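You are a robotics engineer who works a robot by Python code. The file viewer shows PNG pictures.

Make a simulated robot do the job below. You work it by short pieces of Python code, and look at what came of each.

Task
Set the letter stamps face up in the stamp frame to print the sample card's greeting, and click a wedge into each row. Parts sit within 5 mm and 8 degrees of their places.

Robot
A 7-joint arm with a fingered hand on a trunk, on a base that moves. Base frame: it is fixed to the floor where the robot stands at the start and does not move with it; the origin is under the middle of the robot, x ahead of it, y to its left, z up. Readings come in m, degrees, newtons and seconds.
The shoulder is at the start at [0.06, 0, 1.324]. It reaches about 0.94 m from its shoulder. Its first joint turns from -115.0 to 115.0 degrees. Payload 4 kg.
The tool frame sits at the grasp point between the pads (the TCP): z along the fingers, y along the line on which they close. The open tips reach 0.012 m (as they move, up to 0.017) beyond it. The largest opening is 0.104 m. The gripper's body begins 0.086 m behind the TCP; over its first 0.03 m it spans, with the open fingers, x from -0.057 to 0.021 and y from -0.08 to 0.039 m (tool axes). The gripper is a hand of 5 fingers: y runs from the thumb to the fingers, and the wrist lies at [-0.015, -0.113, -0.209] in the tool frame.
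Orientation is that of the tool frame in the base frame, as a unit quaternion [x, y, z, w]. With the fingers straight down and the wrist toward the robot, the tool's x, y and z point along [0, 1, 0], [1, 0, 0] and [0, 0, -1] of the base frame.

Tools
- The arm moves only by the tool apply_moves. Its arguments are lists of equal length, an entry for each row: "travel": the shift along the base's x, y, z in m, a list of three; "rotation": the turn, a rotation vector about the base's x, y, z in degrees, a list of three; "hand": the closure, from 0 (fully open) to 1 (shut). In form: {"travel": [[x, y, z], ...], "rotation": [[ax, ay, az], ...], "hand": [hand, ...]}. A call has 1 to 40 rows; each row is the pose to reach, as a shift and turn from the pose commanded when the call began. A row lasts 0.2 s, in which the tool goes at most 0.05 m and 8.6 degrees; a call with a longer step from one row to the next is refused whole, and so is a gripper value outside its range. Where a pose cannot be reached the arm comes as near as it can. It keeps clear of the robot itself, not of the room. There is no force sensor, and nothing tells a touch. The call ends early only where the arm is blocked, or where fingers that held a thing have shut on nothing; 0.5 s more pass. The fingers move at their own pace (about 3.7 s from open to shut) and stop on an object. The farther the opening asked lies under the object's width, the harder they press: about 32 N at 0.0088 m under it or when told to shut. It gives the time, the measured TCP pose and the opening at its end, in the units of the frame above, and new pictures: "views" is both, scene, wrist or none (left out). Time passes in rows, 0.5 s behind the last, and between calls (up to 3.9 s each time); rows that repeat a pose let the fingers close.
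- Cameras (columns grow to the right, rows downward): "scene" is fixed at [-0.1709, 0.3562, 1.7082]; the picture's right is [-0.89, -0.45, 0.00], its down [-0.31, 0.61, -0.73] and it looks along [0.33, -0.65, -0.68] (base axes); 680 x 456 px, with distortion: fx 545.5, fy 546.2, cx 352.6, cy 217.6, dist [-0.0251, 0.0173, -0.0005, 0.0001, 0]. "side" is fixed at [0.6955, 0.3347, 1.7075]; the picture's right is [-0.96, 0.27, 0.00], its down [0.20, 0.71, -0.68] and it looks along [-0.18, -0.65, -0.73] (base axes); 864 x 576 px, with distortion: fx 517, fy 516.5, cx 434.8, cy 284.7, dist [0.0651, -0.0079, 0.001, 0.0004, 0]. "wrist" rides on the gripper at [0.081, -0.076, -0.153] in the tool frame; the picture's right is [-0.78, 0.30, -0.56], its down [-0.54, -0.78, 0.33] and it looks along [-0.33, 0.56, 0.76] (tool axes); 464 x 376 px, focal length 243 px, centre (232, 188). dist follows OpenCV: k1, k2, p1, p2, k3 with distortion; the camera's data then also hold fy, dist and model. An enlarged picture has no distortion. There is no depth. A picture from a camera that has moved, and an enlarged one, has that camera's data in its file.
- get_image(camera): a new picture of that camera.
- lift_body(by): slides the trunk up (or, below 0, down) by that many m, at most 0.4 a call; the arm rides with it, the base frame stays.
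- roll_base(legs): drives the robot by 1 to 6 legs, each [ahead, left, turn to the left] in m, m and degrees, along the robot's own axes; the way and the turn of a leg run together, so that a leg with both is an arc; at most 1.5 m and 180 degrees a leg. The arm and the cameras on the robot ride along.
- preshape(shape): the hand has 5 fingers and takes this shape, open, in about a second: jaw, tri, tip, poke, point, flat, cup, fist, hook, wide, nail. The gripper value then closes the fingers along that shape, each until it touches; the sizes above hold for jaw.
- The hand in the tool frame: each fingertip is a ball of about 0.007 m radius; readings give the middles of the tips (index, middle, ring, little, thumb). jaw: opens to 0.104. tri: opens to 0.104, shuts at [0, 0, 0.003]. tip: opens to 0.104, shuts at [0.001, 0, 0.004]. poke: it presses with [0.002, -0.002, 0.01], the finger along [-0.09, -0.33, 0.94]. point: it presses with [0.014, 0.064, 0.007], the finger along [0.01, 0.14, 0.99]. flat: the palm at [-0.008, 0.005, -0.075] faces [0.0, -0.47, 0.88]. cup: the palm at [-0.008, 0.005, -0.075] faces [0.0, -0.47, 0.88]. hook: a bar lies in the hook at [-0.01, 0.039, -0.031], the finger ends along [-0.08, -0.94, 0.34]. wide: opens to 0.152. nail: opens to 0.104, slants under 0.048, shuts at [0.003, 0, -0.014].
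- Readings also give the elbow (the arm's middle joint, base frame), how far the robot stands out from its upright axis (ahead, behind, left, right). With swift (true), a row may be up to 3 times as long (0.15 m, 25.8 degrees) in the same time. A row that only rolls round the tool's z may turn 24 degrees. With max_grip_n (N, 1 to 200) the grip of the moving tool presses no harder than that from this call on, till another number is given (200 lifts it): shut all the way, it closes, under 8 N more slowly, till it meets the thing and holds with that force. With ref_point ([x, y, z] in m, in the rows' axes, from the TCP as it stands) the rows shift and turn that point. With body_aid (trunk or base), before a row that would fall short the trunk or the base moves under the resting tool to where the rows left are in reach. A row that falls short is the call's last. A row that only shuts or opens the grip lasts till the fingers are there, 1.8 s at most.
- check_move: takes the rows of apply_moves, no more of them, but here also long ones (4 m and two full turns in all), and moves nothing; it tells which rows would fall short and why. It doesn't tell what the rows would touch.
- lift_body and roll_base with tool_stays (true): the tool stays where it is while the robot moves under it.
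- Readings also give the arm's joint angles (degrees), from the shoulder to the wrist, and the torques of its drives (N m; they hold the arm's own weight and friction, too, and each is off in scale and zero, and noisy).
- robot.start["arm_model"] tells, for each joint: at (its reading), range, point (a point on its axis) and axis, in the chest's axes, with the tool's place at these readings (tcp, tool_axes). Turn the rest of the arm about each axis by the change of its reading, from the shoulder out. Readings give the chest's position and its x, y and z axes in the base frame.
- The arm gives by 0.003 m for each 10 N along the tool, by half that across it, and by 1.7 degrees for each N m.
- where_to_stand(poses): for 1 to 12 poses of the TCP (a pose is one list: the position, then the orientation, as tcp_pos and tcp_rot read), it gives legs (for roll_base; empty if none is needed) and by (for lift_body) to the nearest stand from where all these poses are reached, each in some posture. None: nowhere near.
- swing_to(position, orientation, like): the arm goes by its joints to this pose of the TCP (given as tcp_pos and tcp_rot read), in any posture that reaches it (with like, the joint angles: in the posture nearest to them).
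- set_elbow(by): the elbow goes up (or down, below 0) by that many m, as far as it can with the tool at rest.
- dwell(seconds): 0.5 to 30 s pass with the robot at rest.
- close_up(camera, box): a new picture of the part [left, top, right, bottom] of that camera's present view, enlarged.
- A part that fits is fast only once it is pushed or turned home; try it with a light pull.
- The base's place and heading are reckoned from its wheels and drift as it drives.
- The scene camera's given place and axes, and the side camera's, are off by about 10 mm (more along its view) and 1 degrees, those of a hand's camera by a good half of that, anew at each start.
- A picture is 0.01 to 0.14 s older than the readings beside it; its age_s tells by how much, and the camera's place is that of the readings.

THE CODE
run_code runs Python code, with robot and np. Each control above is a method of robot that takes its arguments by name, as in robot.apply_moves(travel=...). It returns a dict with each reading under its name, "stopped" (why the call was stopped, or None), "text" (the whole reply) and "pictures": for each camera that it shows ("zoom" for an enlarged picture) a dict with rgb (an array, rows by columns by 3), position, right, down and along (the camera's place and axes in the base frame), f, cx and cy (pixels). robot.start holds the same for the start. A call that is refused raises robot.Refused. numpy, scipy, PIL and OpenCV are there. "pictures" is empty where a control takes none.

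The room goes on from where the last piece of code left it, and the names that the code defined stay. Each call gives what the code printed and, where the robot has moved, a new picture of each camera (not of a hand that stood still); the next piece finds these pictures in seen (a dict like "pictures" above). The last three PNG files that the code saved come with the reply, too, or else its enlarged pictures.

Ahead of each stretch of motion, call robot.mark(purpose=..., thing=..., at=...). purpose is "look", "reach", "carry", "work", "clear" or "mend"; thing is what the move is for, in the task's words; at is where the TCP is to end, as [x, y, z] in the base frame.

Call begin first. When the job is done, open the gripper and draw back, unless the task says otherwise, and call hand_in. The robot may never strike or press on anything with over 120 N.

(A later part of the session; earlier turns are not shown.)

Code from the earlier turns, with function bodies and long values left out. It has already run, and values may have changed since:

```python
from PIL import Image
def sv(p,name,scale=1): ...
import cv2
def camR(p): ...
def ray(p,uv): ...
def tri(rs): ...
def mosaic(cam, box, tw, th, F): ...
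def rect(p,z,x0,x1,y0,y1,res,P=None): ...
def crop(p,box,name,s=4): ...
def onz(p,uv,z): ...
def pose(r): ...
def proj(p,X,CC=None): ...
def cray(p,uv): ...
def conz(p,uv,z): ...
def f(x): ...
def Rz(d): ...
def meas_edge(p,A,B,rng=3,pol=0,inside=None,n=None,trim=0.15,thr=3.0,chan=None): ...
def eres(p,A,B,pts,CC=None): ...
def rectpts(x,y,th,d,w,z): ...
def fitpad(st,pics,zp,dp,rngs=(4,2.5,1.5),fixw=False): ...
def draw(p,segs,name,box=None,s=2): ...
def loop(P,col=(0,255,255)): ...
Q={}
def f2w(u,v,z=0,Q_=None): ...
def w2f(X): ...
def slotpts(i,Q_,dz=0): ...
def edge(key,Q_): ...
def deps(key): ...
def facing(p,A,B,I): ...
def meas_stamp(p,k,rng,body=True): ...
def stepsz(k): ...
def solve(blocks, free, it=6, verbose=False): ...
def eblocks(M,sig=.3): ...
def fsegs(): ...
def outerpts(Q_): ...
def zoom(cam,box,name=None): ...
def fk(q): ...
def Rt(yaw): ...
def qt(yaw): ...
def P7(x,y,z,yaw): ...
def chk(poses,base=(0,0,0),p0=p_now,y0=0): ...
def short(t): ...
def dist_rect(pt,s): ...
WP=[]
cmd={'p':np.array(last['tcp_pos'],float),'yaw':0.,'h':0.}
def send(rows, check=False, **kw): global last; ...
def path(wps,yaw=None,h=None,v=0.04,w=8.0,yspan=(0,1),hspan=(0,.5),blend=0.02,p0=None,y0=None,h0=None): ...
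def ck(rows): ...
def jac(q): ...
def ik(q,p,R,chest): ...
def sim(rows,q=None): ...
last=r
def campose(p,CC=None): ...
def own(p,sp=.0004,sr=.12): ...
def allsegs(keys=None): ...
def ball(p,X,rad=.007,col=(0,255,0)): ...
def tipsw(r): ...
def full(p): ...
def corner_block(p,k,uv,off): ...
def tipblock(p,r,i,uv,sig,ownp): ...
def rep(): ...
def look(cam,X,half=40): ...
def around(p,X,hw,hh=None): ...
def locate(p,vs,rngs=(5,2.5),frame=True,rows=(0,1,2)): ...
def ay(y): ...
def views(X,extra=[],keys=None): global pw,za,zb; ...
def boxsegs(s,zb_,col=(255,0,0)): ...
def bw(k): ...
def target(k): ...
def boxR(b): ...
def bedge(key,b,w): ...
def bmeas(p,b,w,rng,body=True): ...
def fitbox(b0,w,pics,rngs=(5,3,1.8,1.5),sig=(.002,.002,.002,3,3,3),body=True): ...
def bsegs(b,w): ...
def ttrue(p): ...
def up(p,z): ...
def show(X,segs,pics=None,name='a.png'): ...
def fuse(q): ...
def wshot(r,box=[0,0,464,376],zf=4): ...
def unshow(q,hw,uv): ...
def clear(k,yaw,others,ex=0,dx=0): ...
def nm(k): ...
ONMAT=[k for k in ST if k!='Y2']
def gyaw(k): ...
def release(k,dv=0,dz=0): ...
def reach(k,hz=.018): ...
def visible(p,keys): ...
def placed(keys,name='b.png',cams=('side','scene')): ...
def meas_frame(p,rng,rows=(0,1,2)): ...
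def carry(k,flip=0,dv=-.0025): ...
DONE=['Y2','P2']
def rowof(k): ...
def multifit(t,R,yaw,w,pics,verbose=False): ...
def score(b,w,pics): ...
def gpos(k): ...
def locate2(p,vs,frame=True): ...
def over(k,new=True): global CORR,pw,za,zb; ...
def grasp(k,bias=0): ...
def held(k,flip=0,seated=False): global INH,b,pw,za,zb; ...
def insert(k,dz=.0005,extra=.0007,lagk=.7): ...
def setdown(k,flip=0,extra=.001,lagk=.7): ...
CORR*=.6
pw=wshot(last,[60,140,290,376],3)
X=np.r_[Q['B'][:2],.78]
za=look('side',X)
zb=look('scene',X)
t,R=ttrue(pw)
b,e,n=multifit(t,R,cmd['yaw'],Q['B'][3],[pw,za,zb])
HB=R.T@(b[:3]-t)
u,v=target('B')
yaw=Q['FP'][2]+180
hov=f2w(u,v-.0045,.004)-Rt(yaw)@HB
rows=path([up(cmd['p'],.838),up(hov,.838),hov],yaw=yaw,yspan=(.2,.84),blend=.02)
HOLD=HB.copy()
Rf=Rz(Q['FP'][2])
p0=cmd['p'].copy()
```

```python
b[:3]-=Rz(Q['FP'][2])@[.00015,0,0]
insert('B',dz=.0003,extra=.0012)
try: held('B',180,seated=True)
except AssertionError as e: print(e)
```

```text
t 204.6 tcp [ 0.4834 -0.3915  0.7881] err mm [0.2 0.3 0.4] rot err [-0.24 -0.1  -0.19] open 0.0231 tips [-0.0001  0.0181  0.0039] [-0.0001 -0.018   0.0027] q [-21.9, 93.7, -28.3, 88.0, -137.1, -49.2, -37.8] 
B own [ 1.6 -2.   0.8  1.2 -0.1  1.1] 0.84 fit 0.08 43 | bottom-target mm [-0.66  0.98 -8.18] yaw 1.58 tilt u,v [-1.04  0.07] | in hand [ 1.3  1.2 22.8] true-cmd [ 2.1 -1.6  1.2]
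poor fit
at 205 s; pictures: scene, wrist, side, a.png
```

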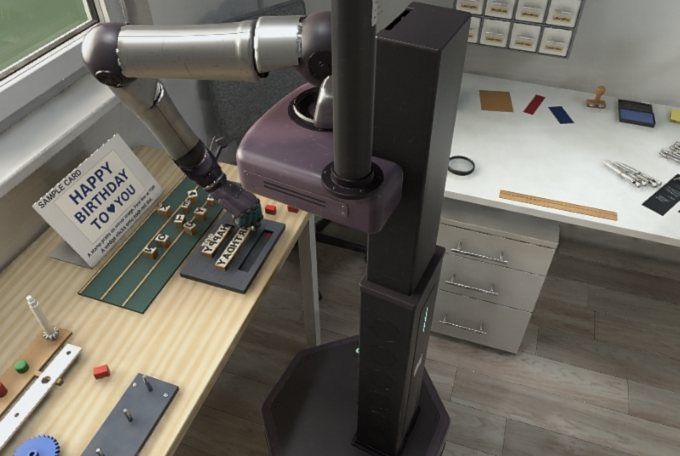

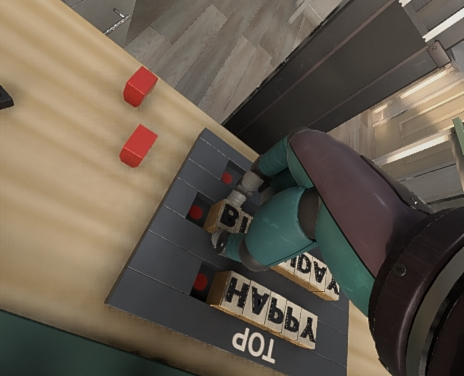

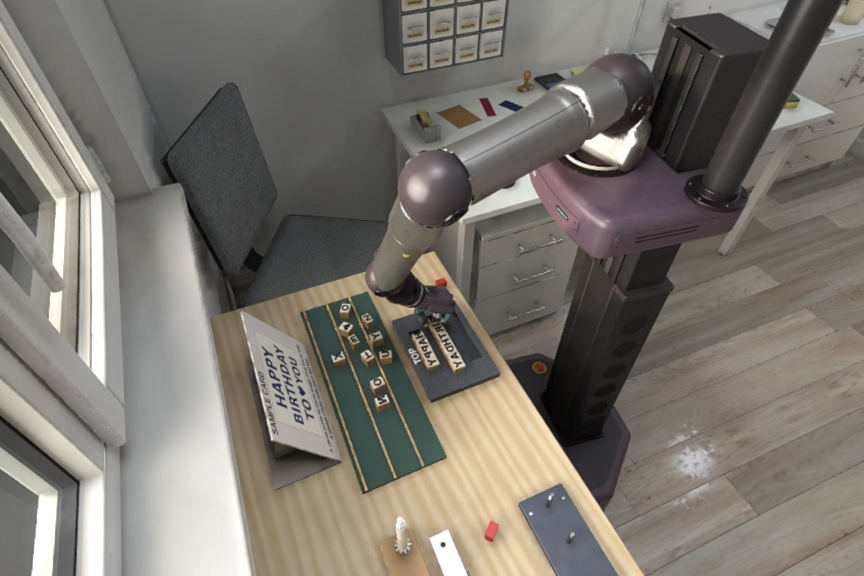

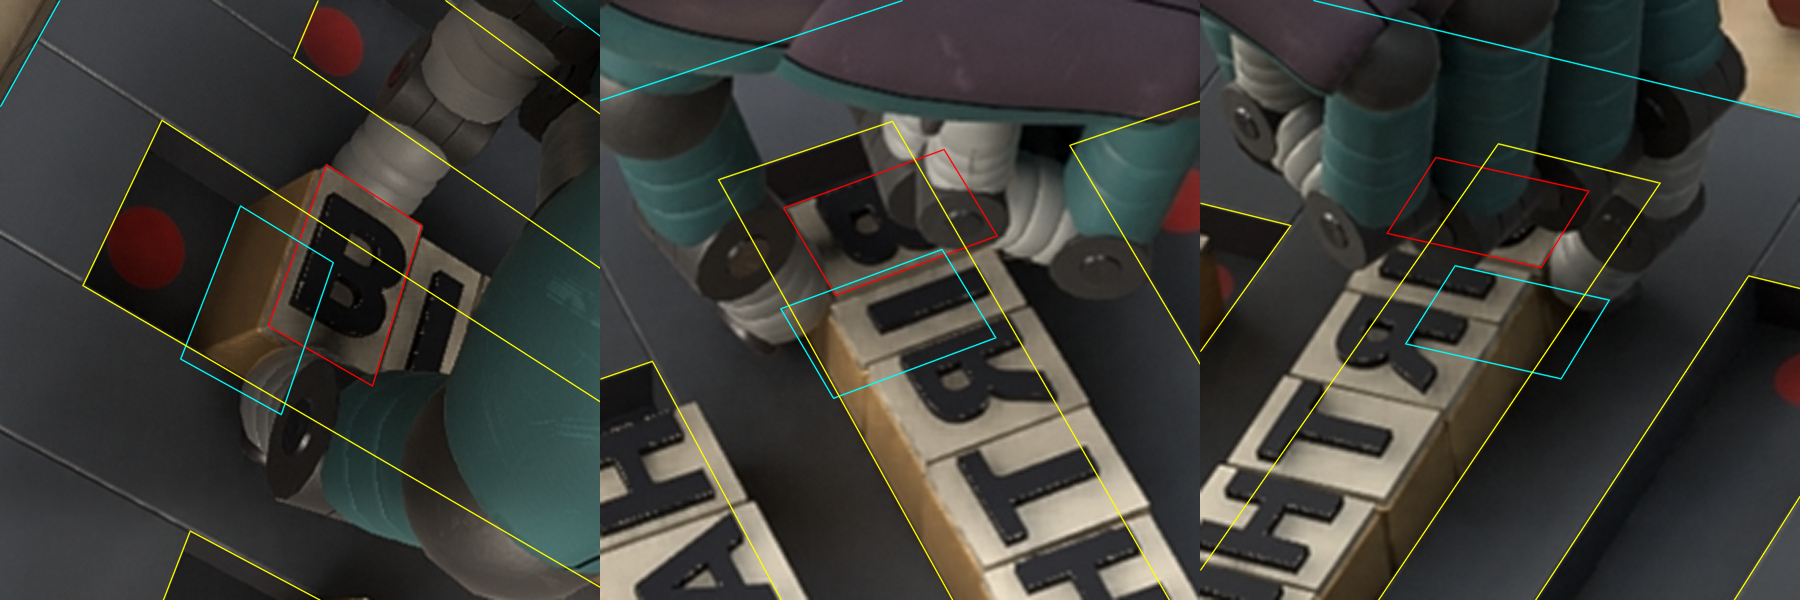

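```python
HOLD=np.array([.0006,.0006,.0226])
release('B');DONE.append('B');reach('U');over('U');placed(rowof('D')[4:])
```

```text
t 205.9 tcp [ 0.4833 -0.3914  0.7879] err mm [0.1 0.4 0.2] rot err [-0.24 -0.1  -0.19] open 0.0328 tips [0.0002 0.023  0.004 ] [-0.0005 -0.0235  0.0034] q [-21.9, 93.7, -28.3, 88.0, -137.1, -49.2, -37.8] 
t 212.0 tcp [ 0.5957 -0.2807  0.8071] err mm [0.8 0.1 0.2] rot err [-0.08  0.24 -0.24] open 0.0333 tips [0.0002 0.023  0.004 ] [-0.0005 -0.0235  0.0034] q [-3.5, 85.4, 4.0, 107.6, 8.4, -50.2, -3.6] 
U sees ['N', 'O1', 'U'] e 0.42 own [-0.4 -0.4  0.1  1.2  4.5  0.9] true-cmd [-0.1 -0.3  0.1]
  T2 off mm [-0.4  1.2  0. ] yaw 1.4 tilt [0.6 0.1] 0.06 42
  R off mm [-0.2  1.3 -0.4] yaw 1.4 tilt [0.9 0.3] 0.13 35
  I off mm [ 0.7  1.  -1.1] yaw 1.1 tilt [0.8 0.4] 0.15 37
  B off mm [-0.8  1.6  0.1] yaw 0.6 tilt [-0.1  0.1] 0.06 30
at 212 s; pictures: scene, wrist, side, a.png, b.png
```

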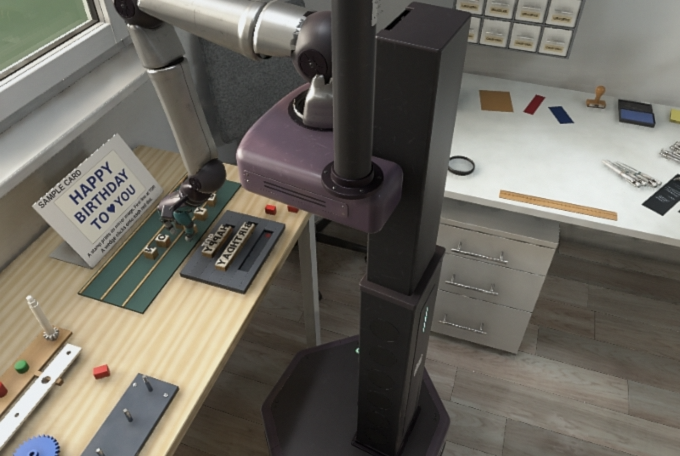

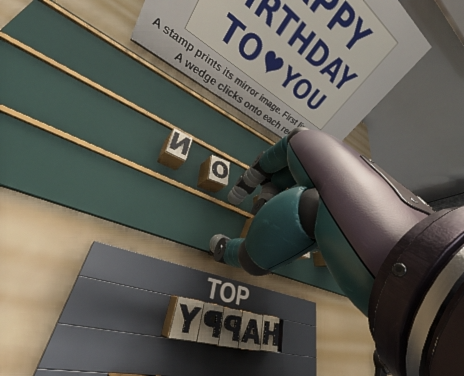

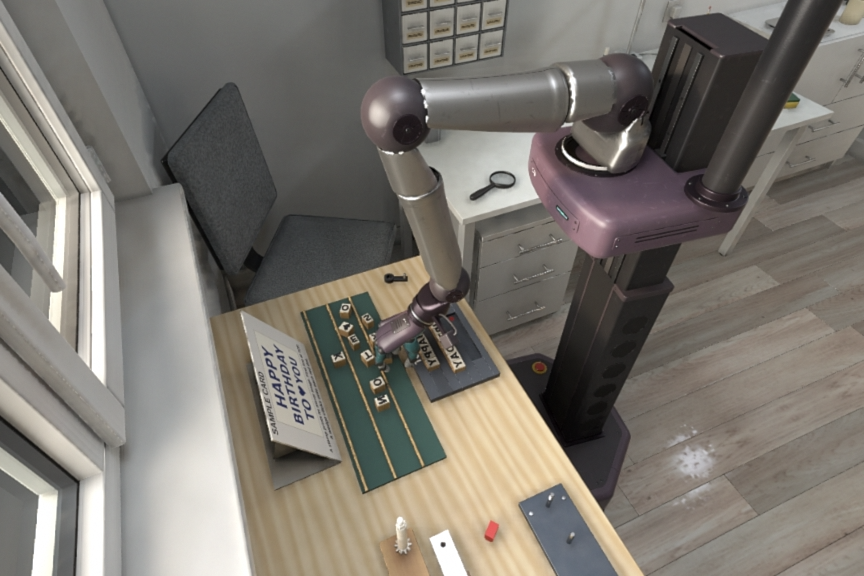

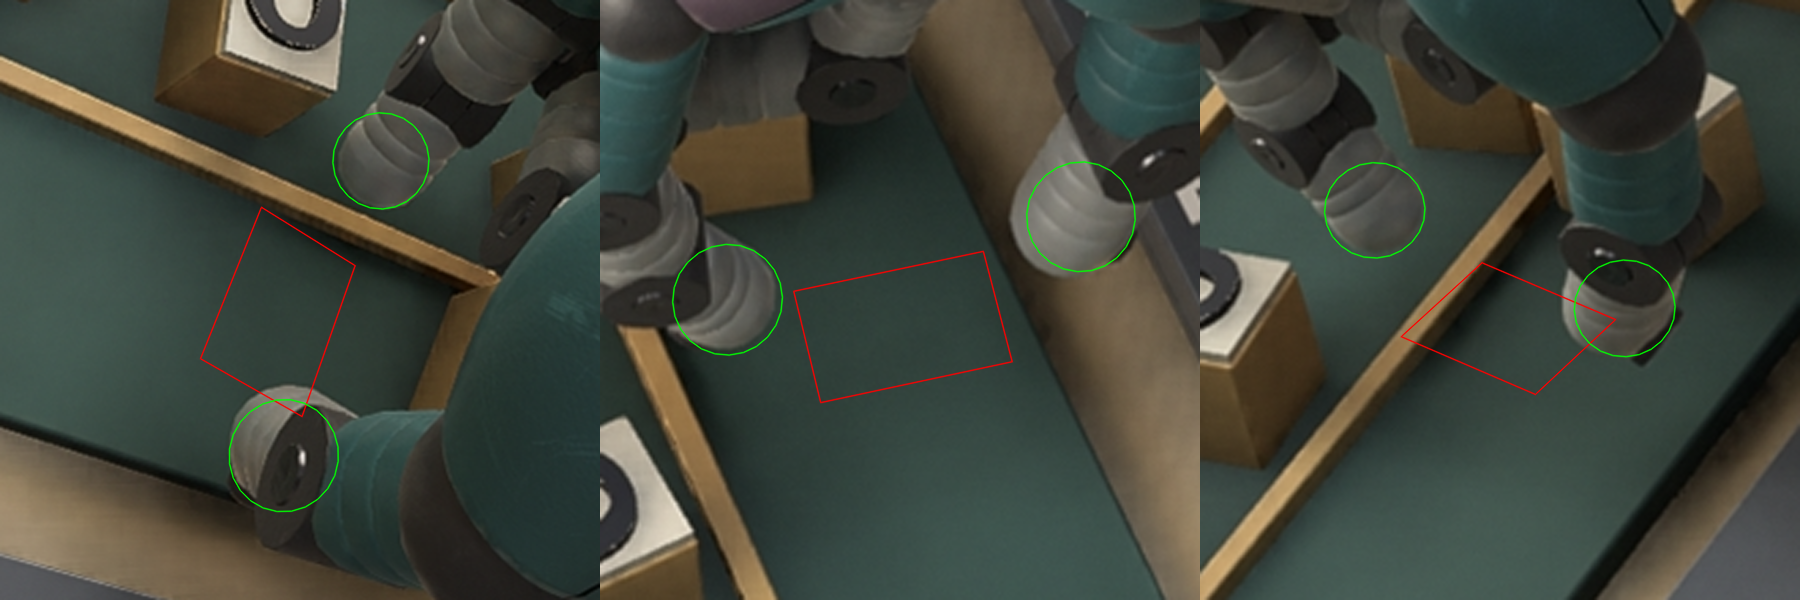

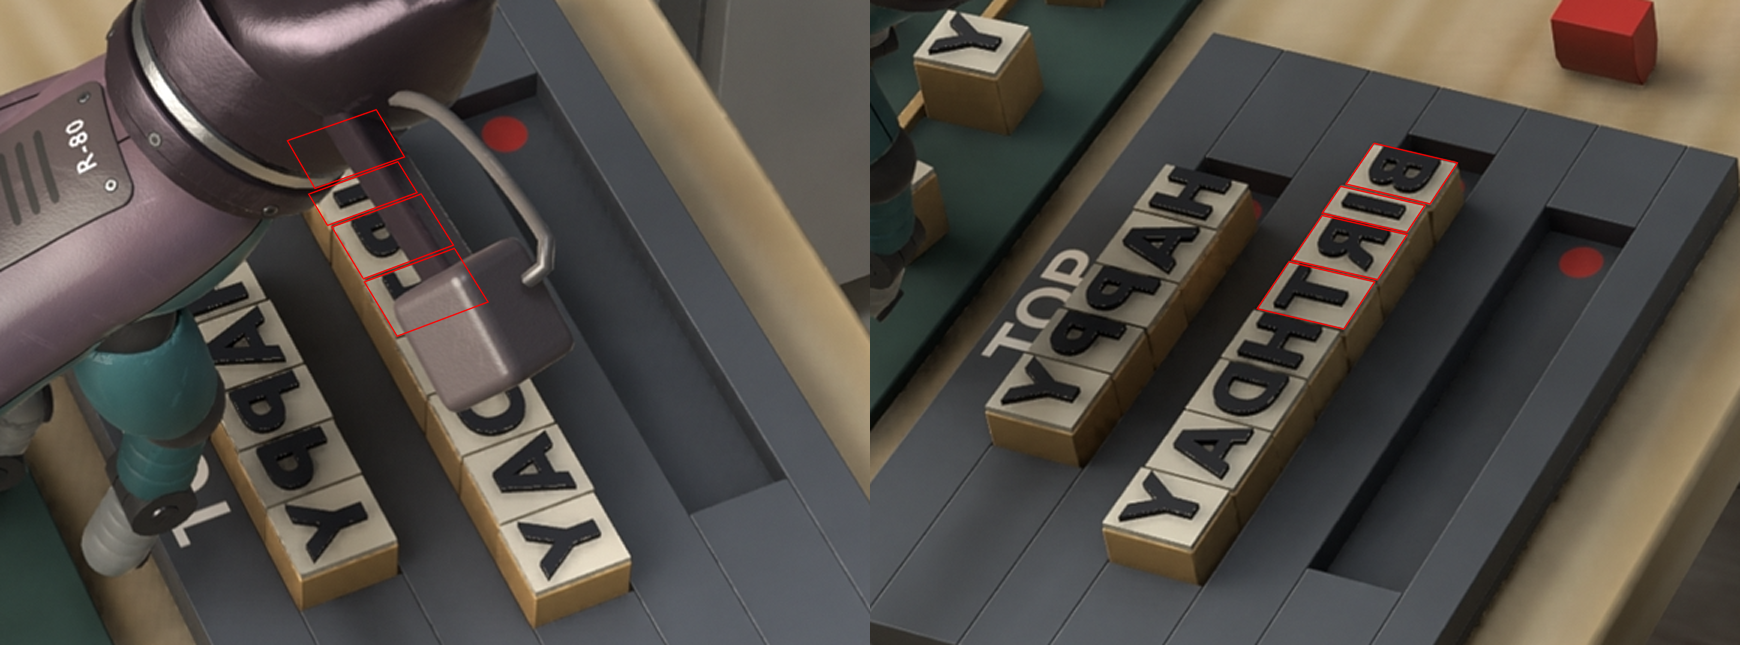

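```python
pR=[q for q in WP if abs(q['cmd'][1]-gyaw('R'))<.01][0]
X=conz(pR,(np.array([124,122])-[232,188])/242.7*pR['f']+[pR['cx'],pR['cy']],Q['G'][0]);print(X,Q['U'])
best=None
for th in range(-15,20,5):
    for dx in (-.002,0,.002):
        for dy in (-.002,0,.002):
            bb,e,n=fitbox([X[0]+dx,X[1]+dy,Q['G'][3],th,0,0],Q['U'][3],[pR],rngs=(5,3,1.5),sig=(.004,.004,.0001,10,.1,.1));sc=score(bb,Q['U'][3],[pR])
            if best is None or sc>best[0]: best=(sc,bb,e,n)
print(best);bb=best[1]
za=look('side',bb[:3]);zb=look('scene',bb[:3])
show(bb[:3]+[0,0,.01],bsegs(bb,Q['U'][3]),((pR,110),(za,110),(zb,110)))
```

```text
[ 0.61094 -0.33072  0.78939] [ 0.59565 -0.28046 -1.21471  0.01762]
(np.float64(66.76050612764857), array([ 0.61194, -0.32961,  0.76619, -5.54927, -0.2549 , -0.11293]), np.float64(0.19822286470833334), 85)
at 212 s; pictures: a.png
```

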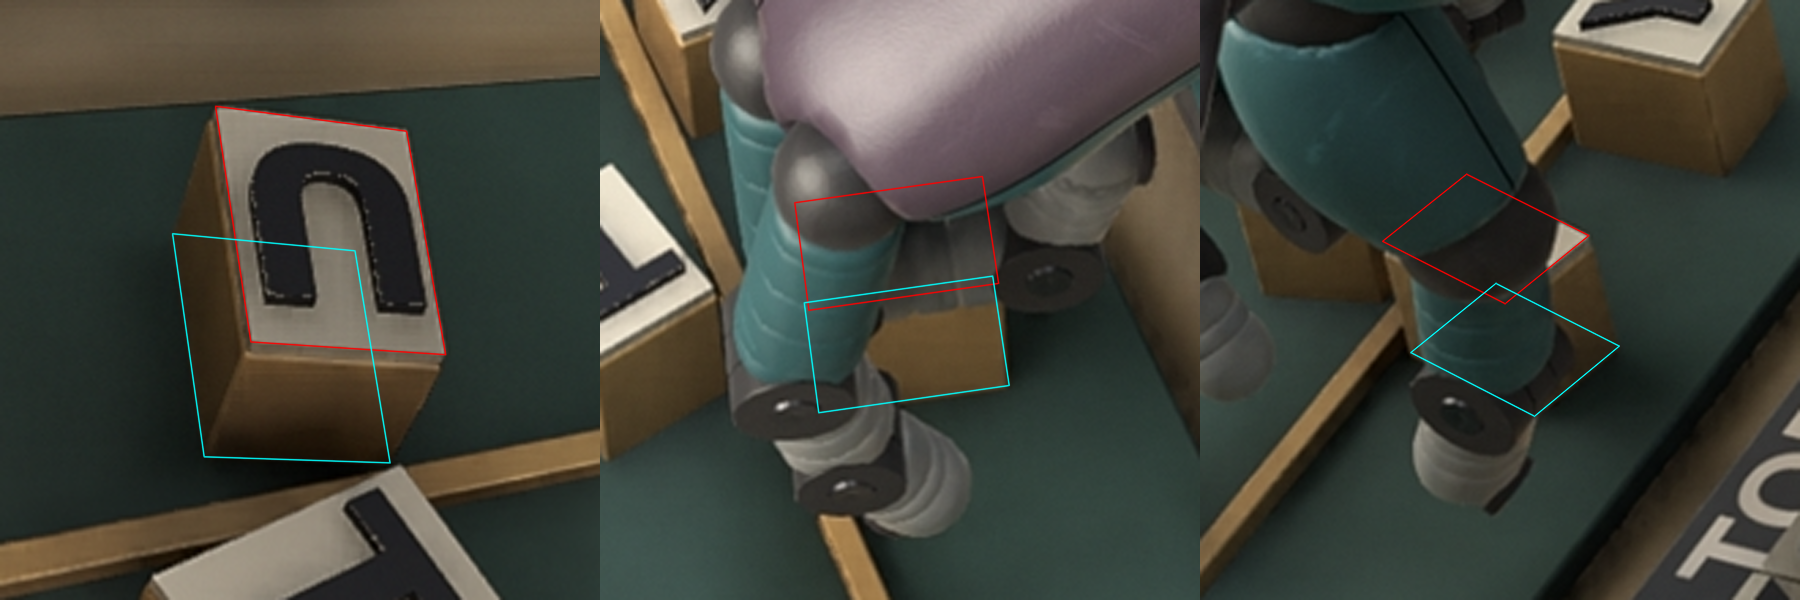

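```python
Q['U'][:3]=bb[0],bb[1],bb[3]
oth=[k for k in ONMAT if k!='U']
print('normal',clear('U',Q['U'][2],oth,ex=.002),'across',clear('U',Q['U'][2]+90,oth,ex=.002))
def matcheck(name='b.png'):
    X=np.array([.66,-.36,.78]);ps_=[zoom('side',[300,290,444,420]),zoom('scene',[125,160,250,265])]
    segs=[s for k in ONMAT for s in boxsegs(Q[k],Q['G'][3])]
    Image.fromarray(np.hstack([cv2.resize(draw(q,segs,None,full(q),1.2),(900,600)) for q in ps_])).save(name)
matcheck()
y=Q['U'][2]+90;g=np.r_[Q['U'][:2],.789];pl=f2w(*target('U'),.014)
r1_=path([up(g,.812),g],yaw=y);r2_=path([up(g,.838),up(pl,.838),pl],yaw=98.2,p0=g,y0=y)
print(ck(r1_+r2_))
```

```text
normal [(-7.1, 'T1'), (39.7, 'T1')] across [(20.6, 'O1'), (9.1, 'Y3')]
every row is in reach
at 212 s; pictures: scene, wrist, side, b.png
```

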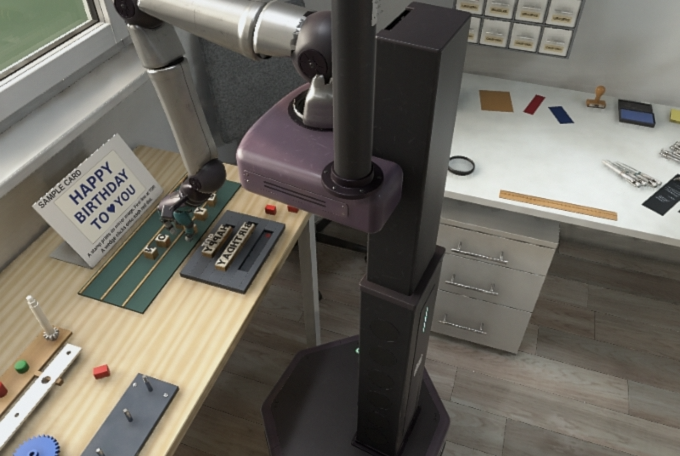

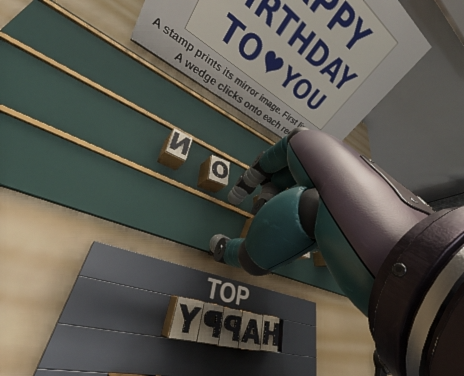

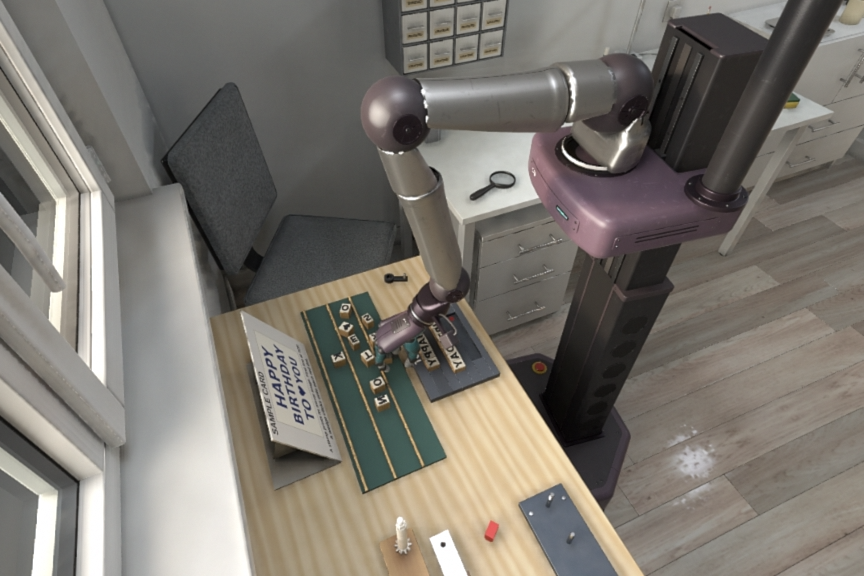

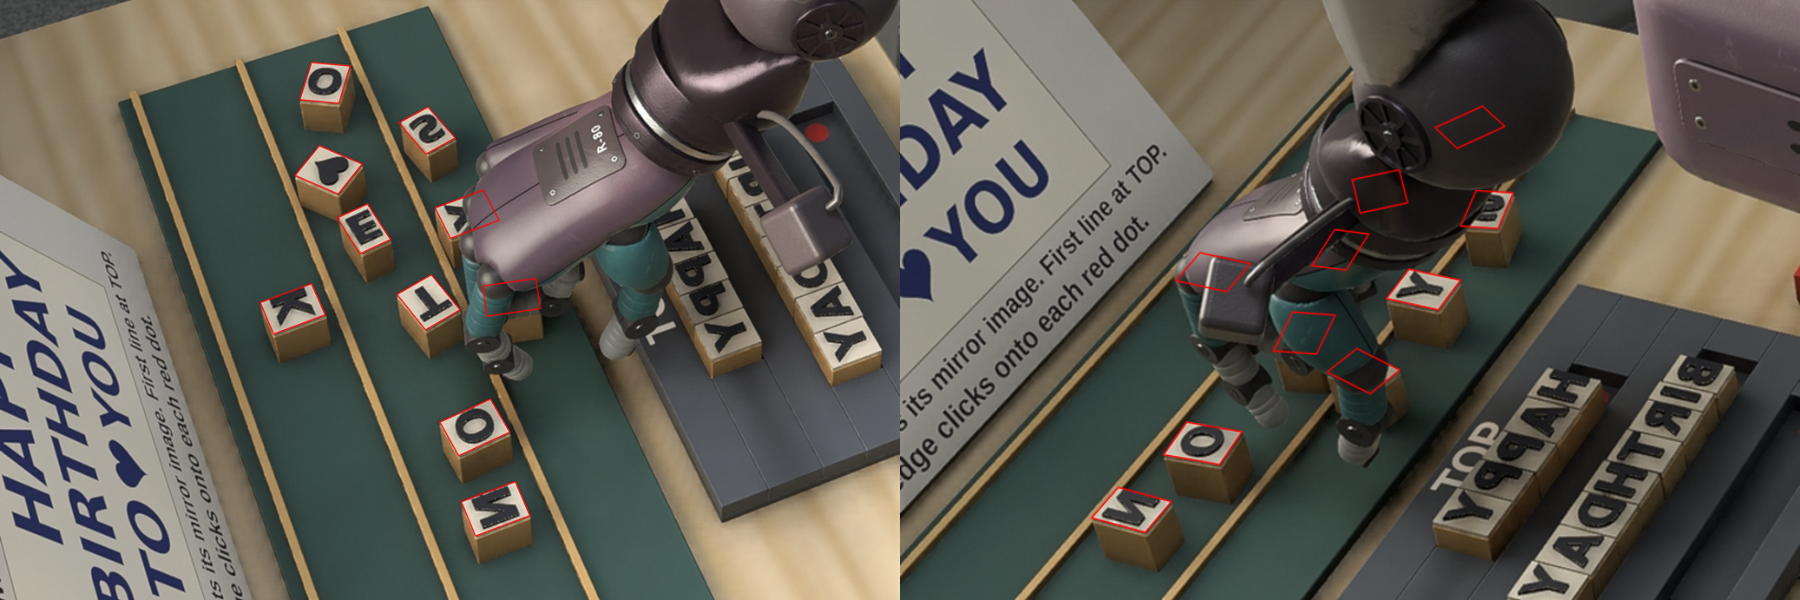

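```python
def gyaw(k): return Q[k][2]+{'B':-180,'U':90}.get(k,0)
g=gpos('U');robot.mark(purpose='reach',thing=nm('U'),at=[float(x) for x in g])
send(path([up(cmd['p']*.9+g*.1,.815),up(cmd['p']*.1+g*.9,.815),g+[0,0,.018]],yaw=gyaw('U'),yspan=(.05,.95),blend=.01))
over('U')
```

```text
t 215.0 tcp [ 0.6112 -0.3305  0.807 ] err mm [-1.1 -0.2  0.1] rot err [-0.12 -0.11 -0.07] open 0.0333 tips [0.0002 0.023  0.004 ] [-0.0005 -0.0235  0.0034] q [5.5, 85.9, -12.1, 84.0, -99.0, -49.8, 12.8] 
U sees ['E', 'Y3', 'U'] e 0.66 own [ 0.3 -1.7  0.   5.2 -2.1  1.1] true-cmd [-0.3 -2.1  0.1]
at 215 s; pictures: scene, wrist, side, a.png
```

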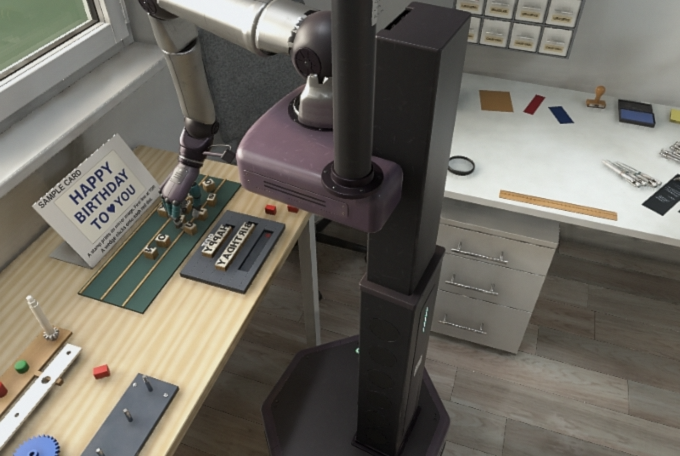

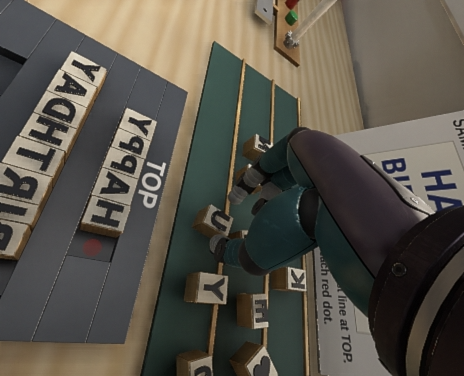

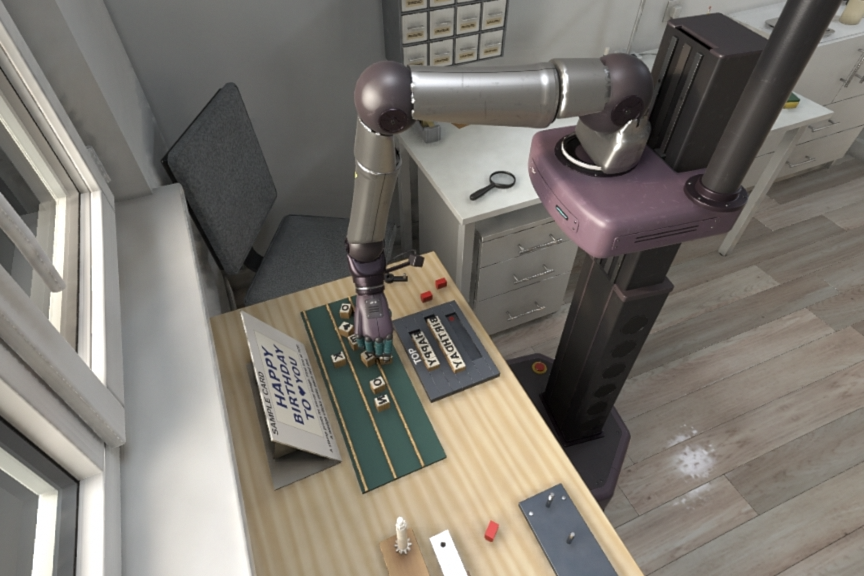

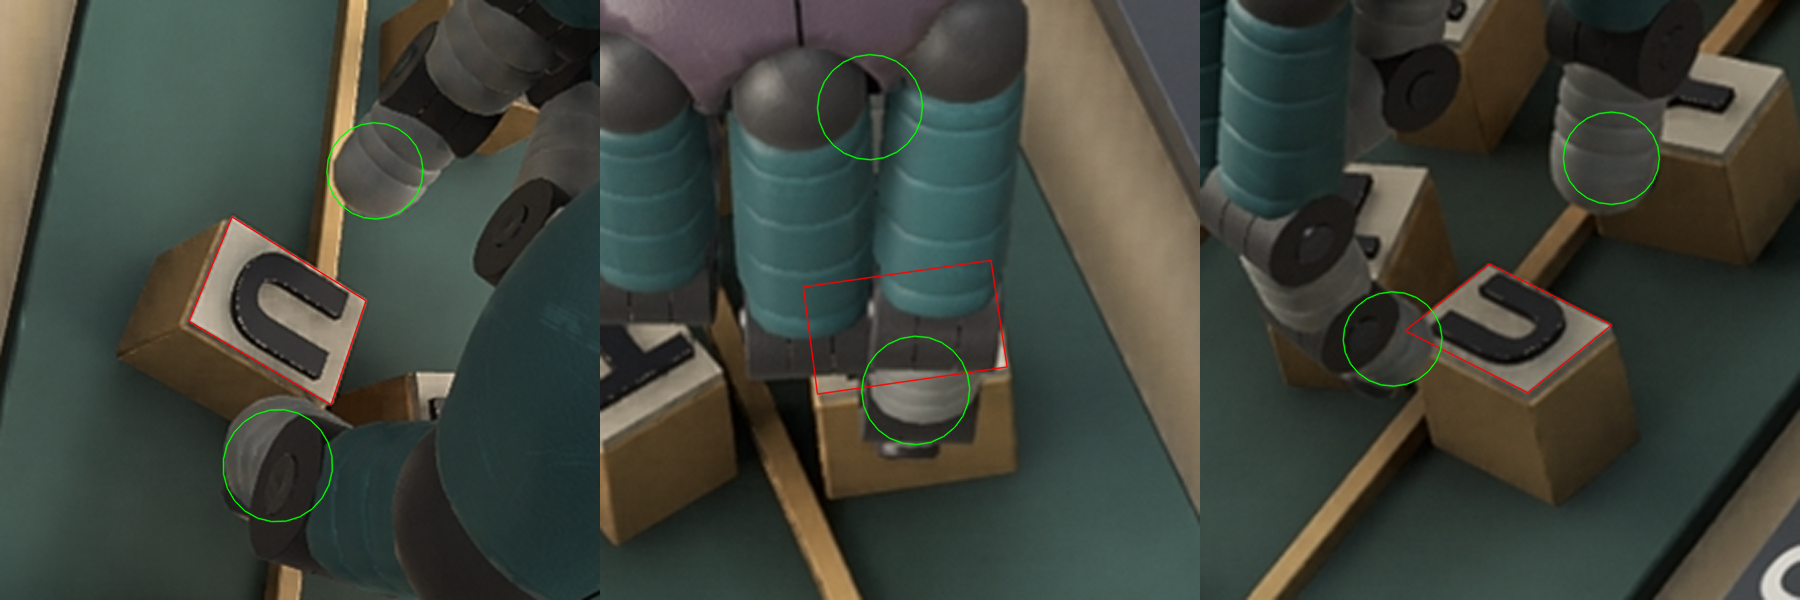

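```python
def grasp(k,bias=0,lim=(.032,.040),f=10):
    y=gyaw(k);g=gpos(k)-CORR+ay(y)*bias
    robot.mark(purpose='reach',thing=nm(k),at=[float(x) for x in g])
    H=cmd['p'][2]-g[2]
    r=send([(g+[0,0,H*q],y,cmd['h']) for q in (.82,.55,.22,0)]+[(g,y,1)],max_grip_n=f)
    T=np.array(r['fingertips']); assert lim[0]<T[0,1]-T[4,1]<lim[1],T
    if k in ONMAT: ONMAT.remove(k)
CORR=np.array([0.0002,-.0018,-.0005])
grasp('U',lim=(.025,.033));carry('U',flip=90,dv=-.001);held('U',flip=90)
```

```text
t 218.0 tcp [ 0.6115 -0.3292  0.7906] err mm [-0.6 -0.7  1.2] rot err [-0.12 -0.11 -0.07] open 0.0169 tips [0.0012 0.0133 0.0031] [ 0.0001 -0.0152  0.0019] q [5.6, 88.6, -11.8, 81.5, -98.5, -49.4, 12.6] 
t 220.5 tcp [ 0.4203 -0.2841  0.7995] err mm [ 0.1  0.9 -0.4] rot err [ 0.09  0.35 -0.02] open 0.017 tips [0.0018 0.0135 0.0041] [ 0.0001 -0.0152  0.0019] q [6.6, 87.9, -5.9, 109.7, -84.0, -41.7, -28.0] 
U own [-0.1 -1.5  0.1 -1.7  1.2  0.7] 0.69 fit 0.19 100 | bottom-target mm [-0.19 -2.17  2.68] yaw 0.78 tilt u,v [-0.4   1.19] | in hand [ 0.6 -0.2 23.2] true-cmd [-0.  -0.4  0.3]
at 221 s; pictures: scene, wrist, side, a.png
```

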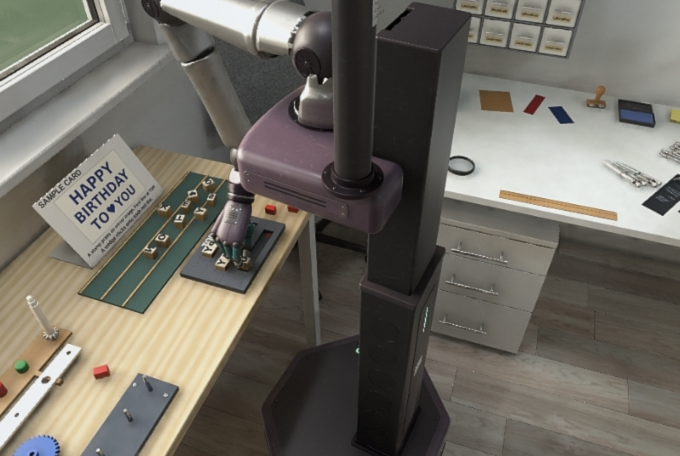

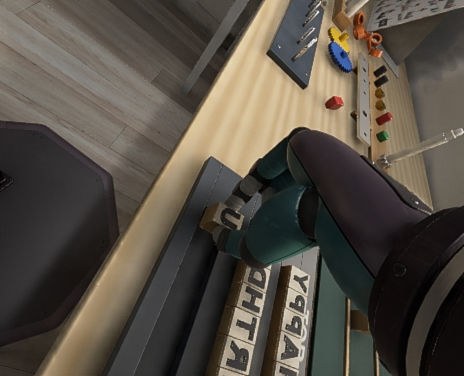

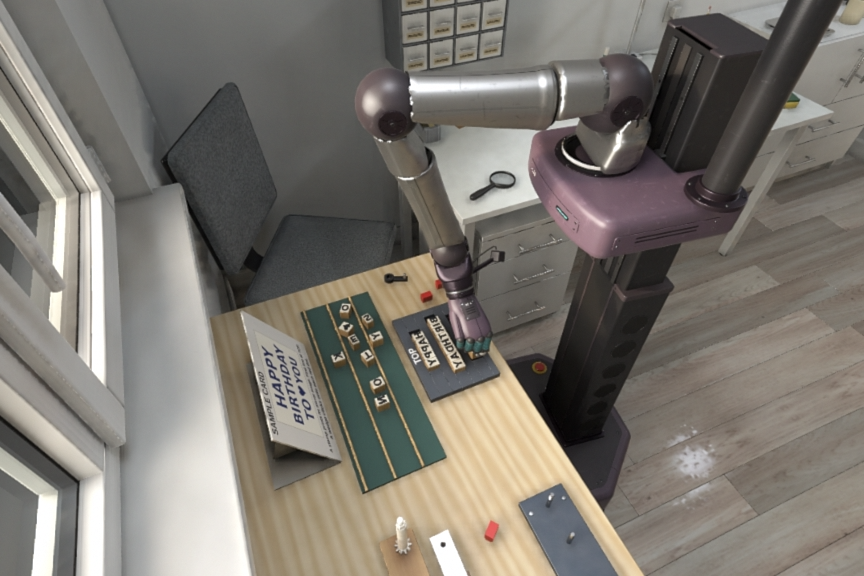

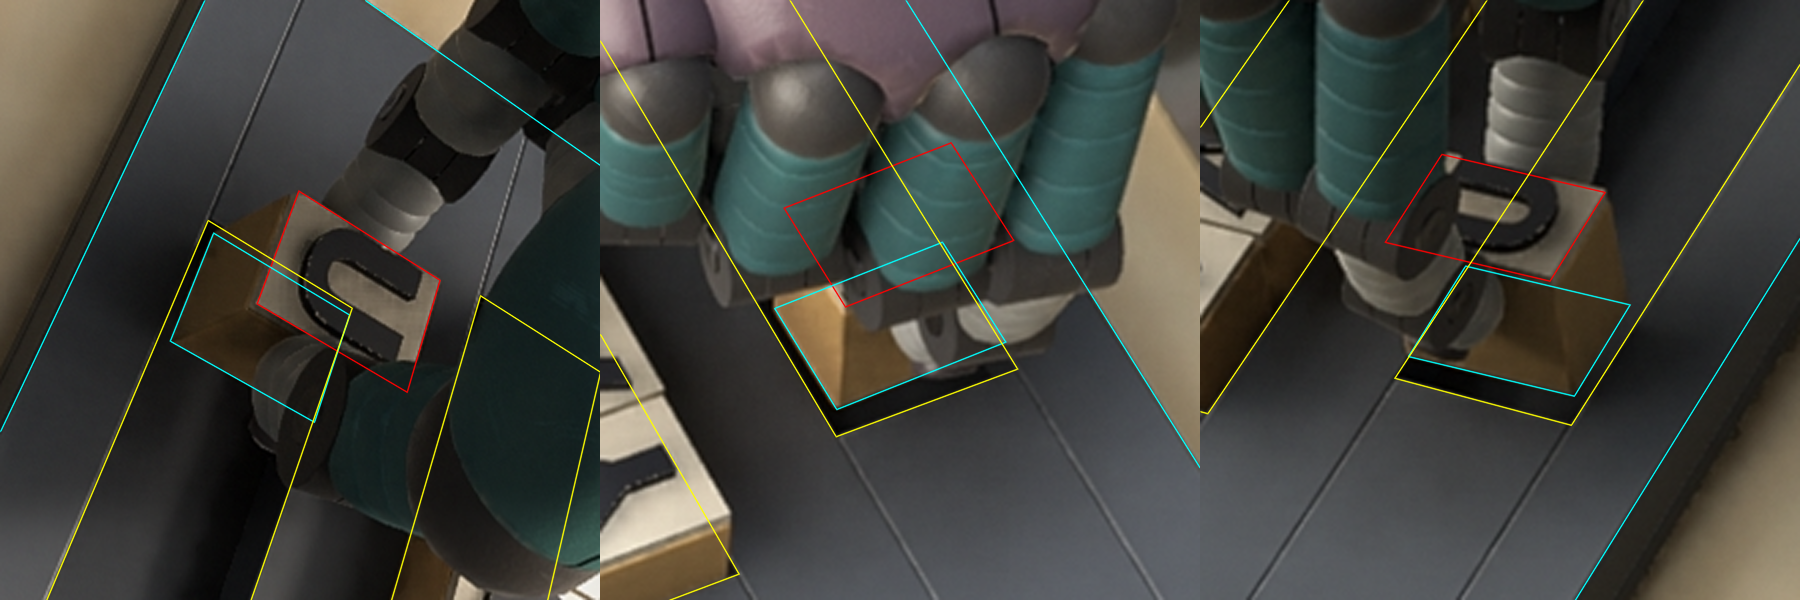

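```python
def still(k):
    X=np.r_[Q[k][:2],Q['G'][3]];pics=[look('side',X),look('scene',X)]
    bb,e,n=fitbox([*X,Q[k][2],0,0],Q[k][3],pics,rngs=(2,1.5),sig=(.002,.002,.0003,3,.5,.5))
    d=np.linalg.norm(bb[:2]-X[:2]);print(k,'still?',round(d*1000,2),round(bb[3]-Q[k][2],1),round(e,2),n); assert d<.0008 and n>40 and e<.3
setdown('U',flip=90,extra=.0006);still('O1');reach('O1');over('O1');placed(rowof('U'))
```

```text
t 222.1 tcp [ 0.4212 -0.2825  0.7881] err mm [ 1.2 -0.1 -0.3] rot err [ 0.1   0.24 -0.16] open 0.017 tips [0.0018 0.0135 0.0041] [ 0.0001 -0.0152  0.0019] q [7.0, 89.9, -5.5, 108.0, -82.7, -41.6, -28.8] 
U own [-0.5 -2.5  0.2 -1.6  0.5 -0.4] 0.68 fit 0.08 46 | bottom-target mm [ 0.09 -0.75 -8.67] yaw -0.12 tilt u,v [0.19 1.09] | in hand [ 0.8 -0.  23. ] true-cmd [ 0.5 -1.8  0.2]
t 223.6 tcp [ 0.4213 -0.2823  0.7881] err mm [ 1.3  0.1 -0.3] rot err [ 0.1   0.24 -0.16] open 0.0335 tips [0.0004 0.0232 0.0038] [ 0.0006 -0.0237  0.0024] q [7.0, 89.9, -5.4, 108.1, -82.7, -41.6, -28.8] 
O1 still? 0.2 0.2 0.17 124
t 227.5 tcp [ 0.6423 -0.2628  0.8086] err mm [-0.   1.8  1.7] rot err [0.05 0.25 0.01] open 0.0334 tips [0.0004 0.0232 0.0038] [ 0.0006 -0.0237  0.0024] q [3.7, 84.1, 8.1, 100.4, -5.1, -39.6, -14.0] 
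O1 sees ['N', 'O1'] e 0.38 own [ 0.1 -1.3  0.6 -1.5 -1.4 -0.4] true-cmd [-0.6  0.3  1.2]
  U off mm [ 0.5 -0.8  0.1] yaw -0.0 tilt [-0.  0.] 0.11 64
at 227 s; pictures: scene, wrist, side, a.png, b.png
```

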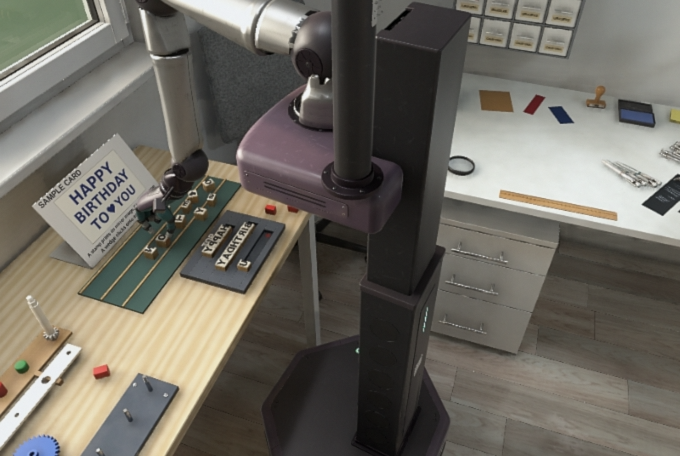

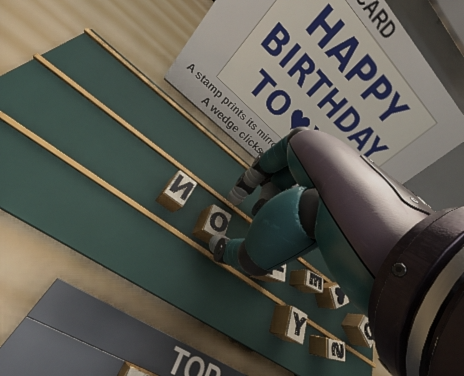

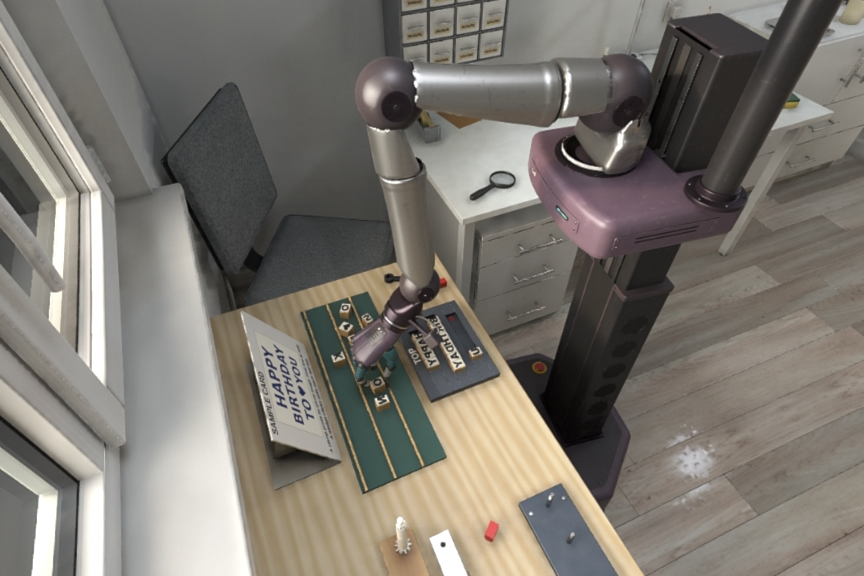

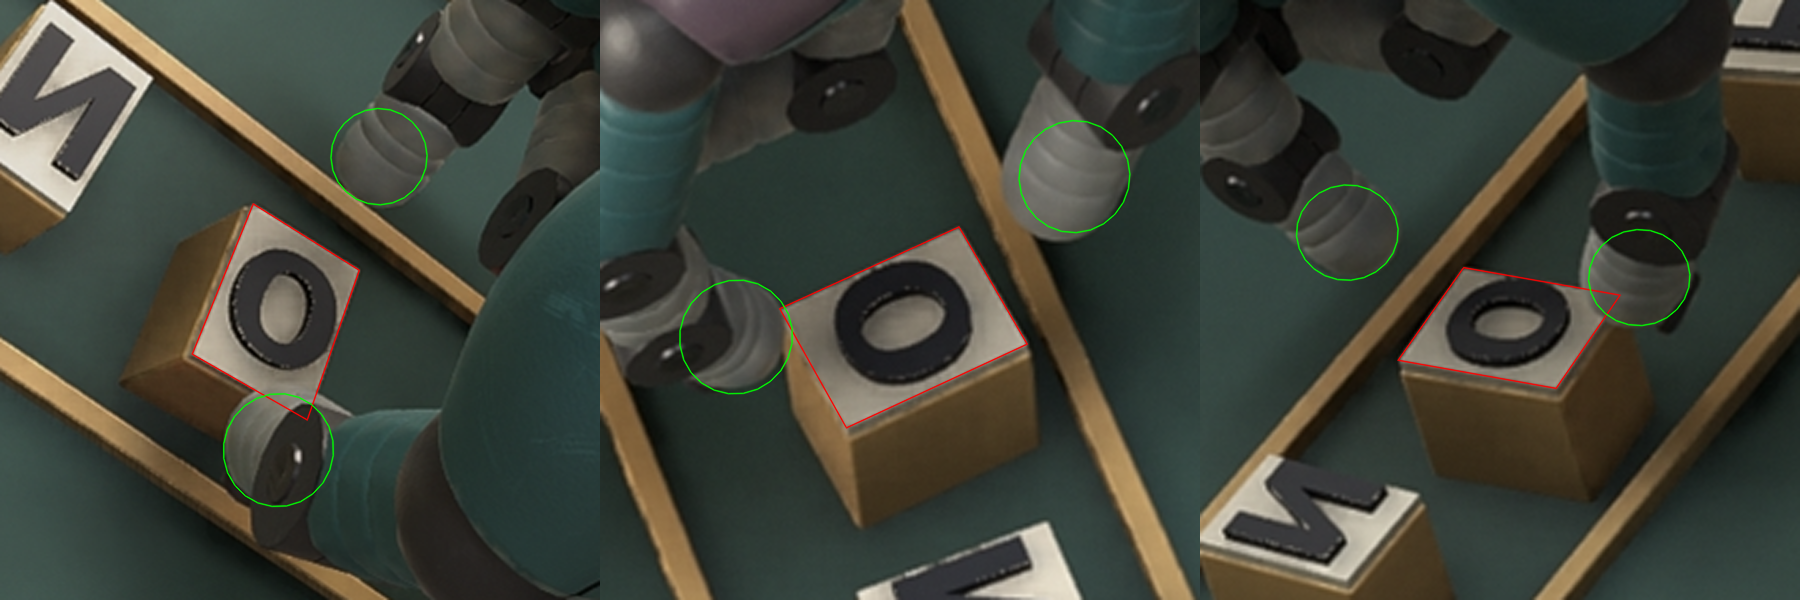

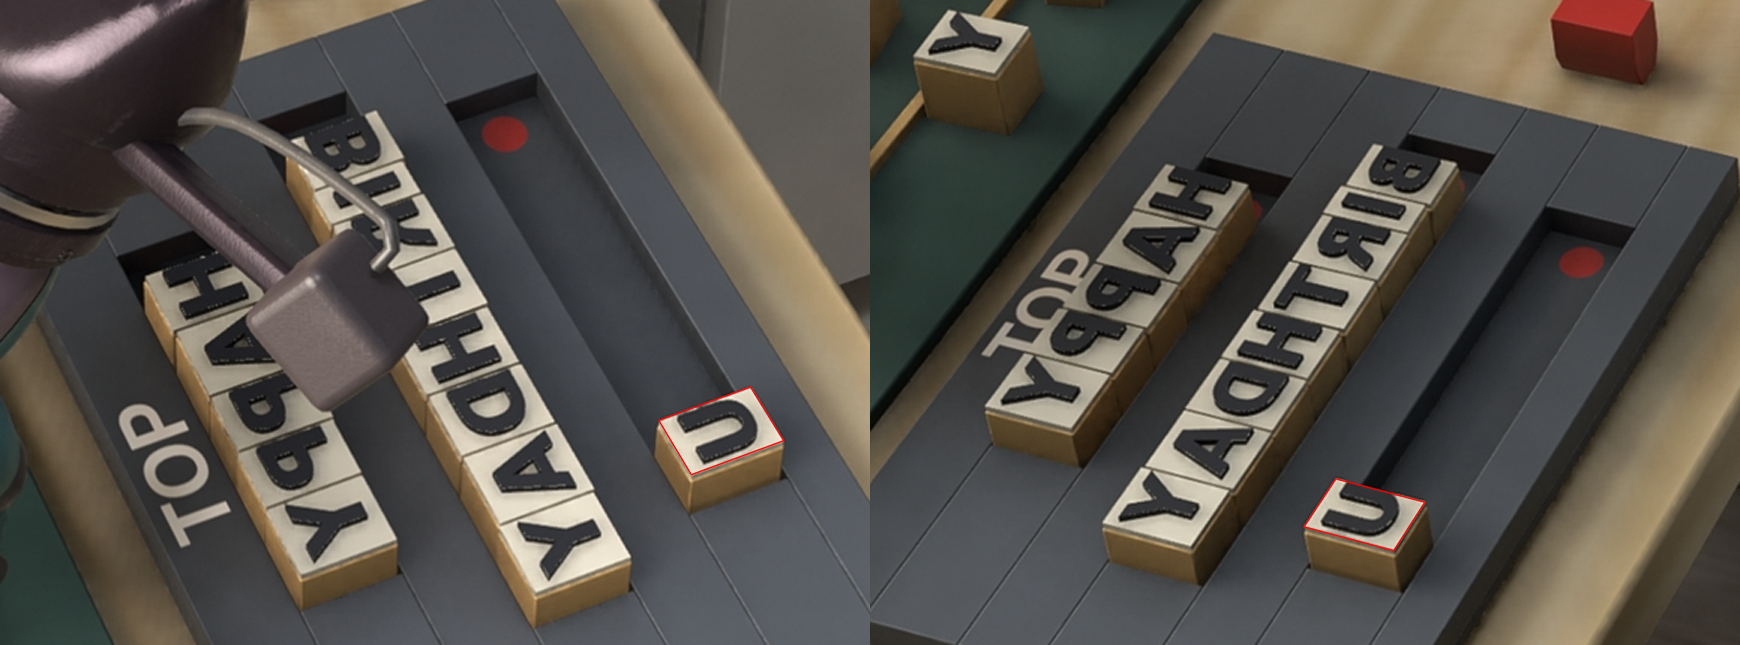

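```python
CORR=CORR*.5+[0,-.0003,0]
grasp('O1');carry('O1');held('O1')
```

```text
t 230.1 tcp [ 0.6429 -0.2648  0.789 ] err mm [ 0.3 -0.3  0.7] rot err [0.05 0.25 0.01] open 0.0228 tips [0.0002 0.0182 0.0038] [ 0.0004 -0.0182  0.0031] q [3.6, 87.2, 7.9, 97.4, -5.7, -39.7, -13.8] 
t 232.9 tcp [ 0.423  -0.3081  0.7996] err mm [ 0.8 -1.  -0.3] rot err [-0.09  0.08  0.1 ] open 0.0228 tips [0.0002 0.0182 0.0038] [ 0.0004 -0.0182  0.0031] q [9.0, 101.3, 2.0, 122.9, -9.0, -79.8, -13.9] 
O1 own [ 0.4 -0.4  0.8 -0.1 -1.   0.4] 0.23 fit 0.23 129 | bottom-target mm [ 0.94 -4.01  2.3 ] yaw 0.19 tilt u,v [-0.19 -0.34] | in hand [ 0.7  1.5 23.8] true-cmd [ 0.2 -0.7  0.5]
at 233 s; pictures: scene, wrist, side, a.png
```

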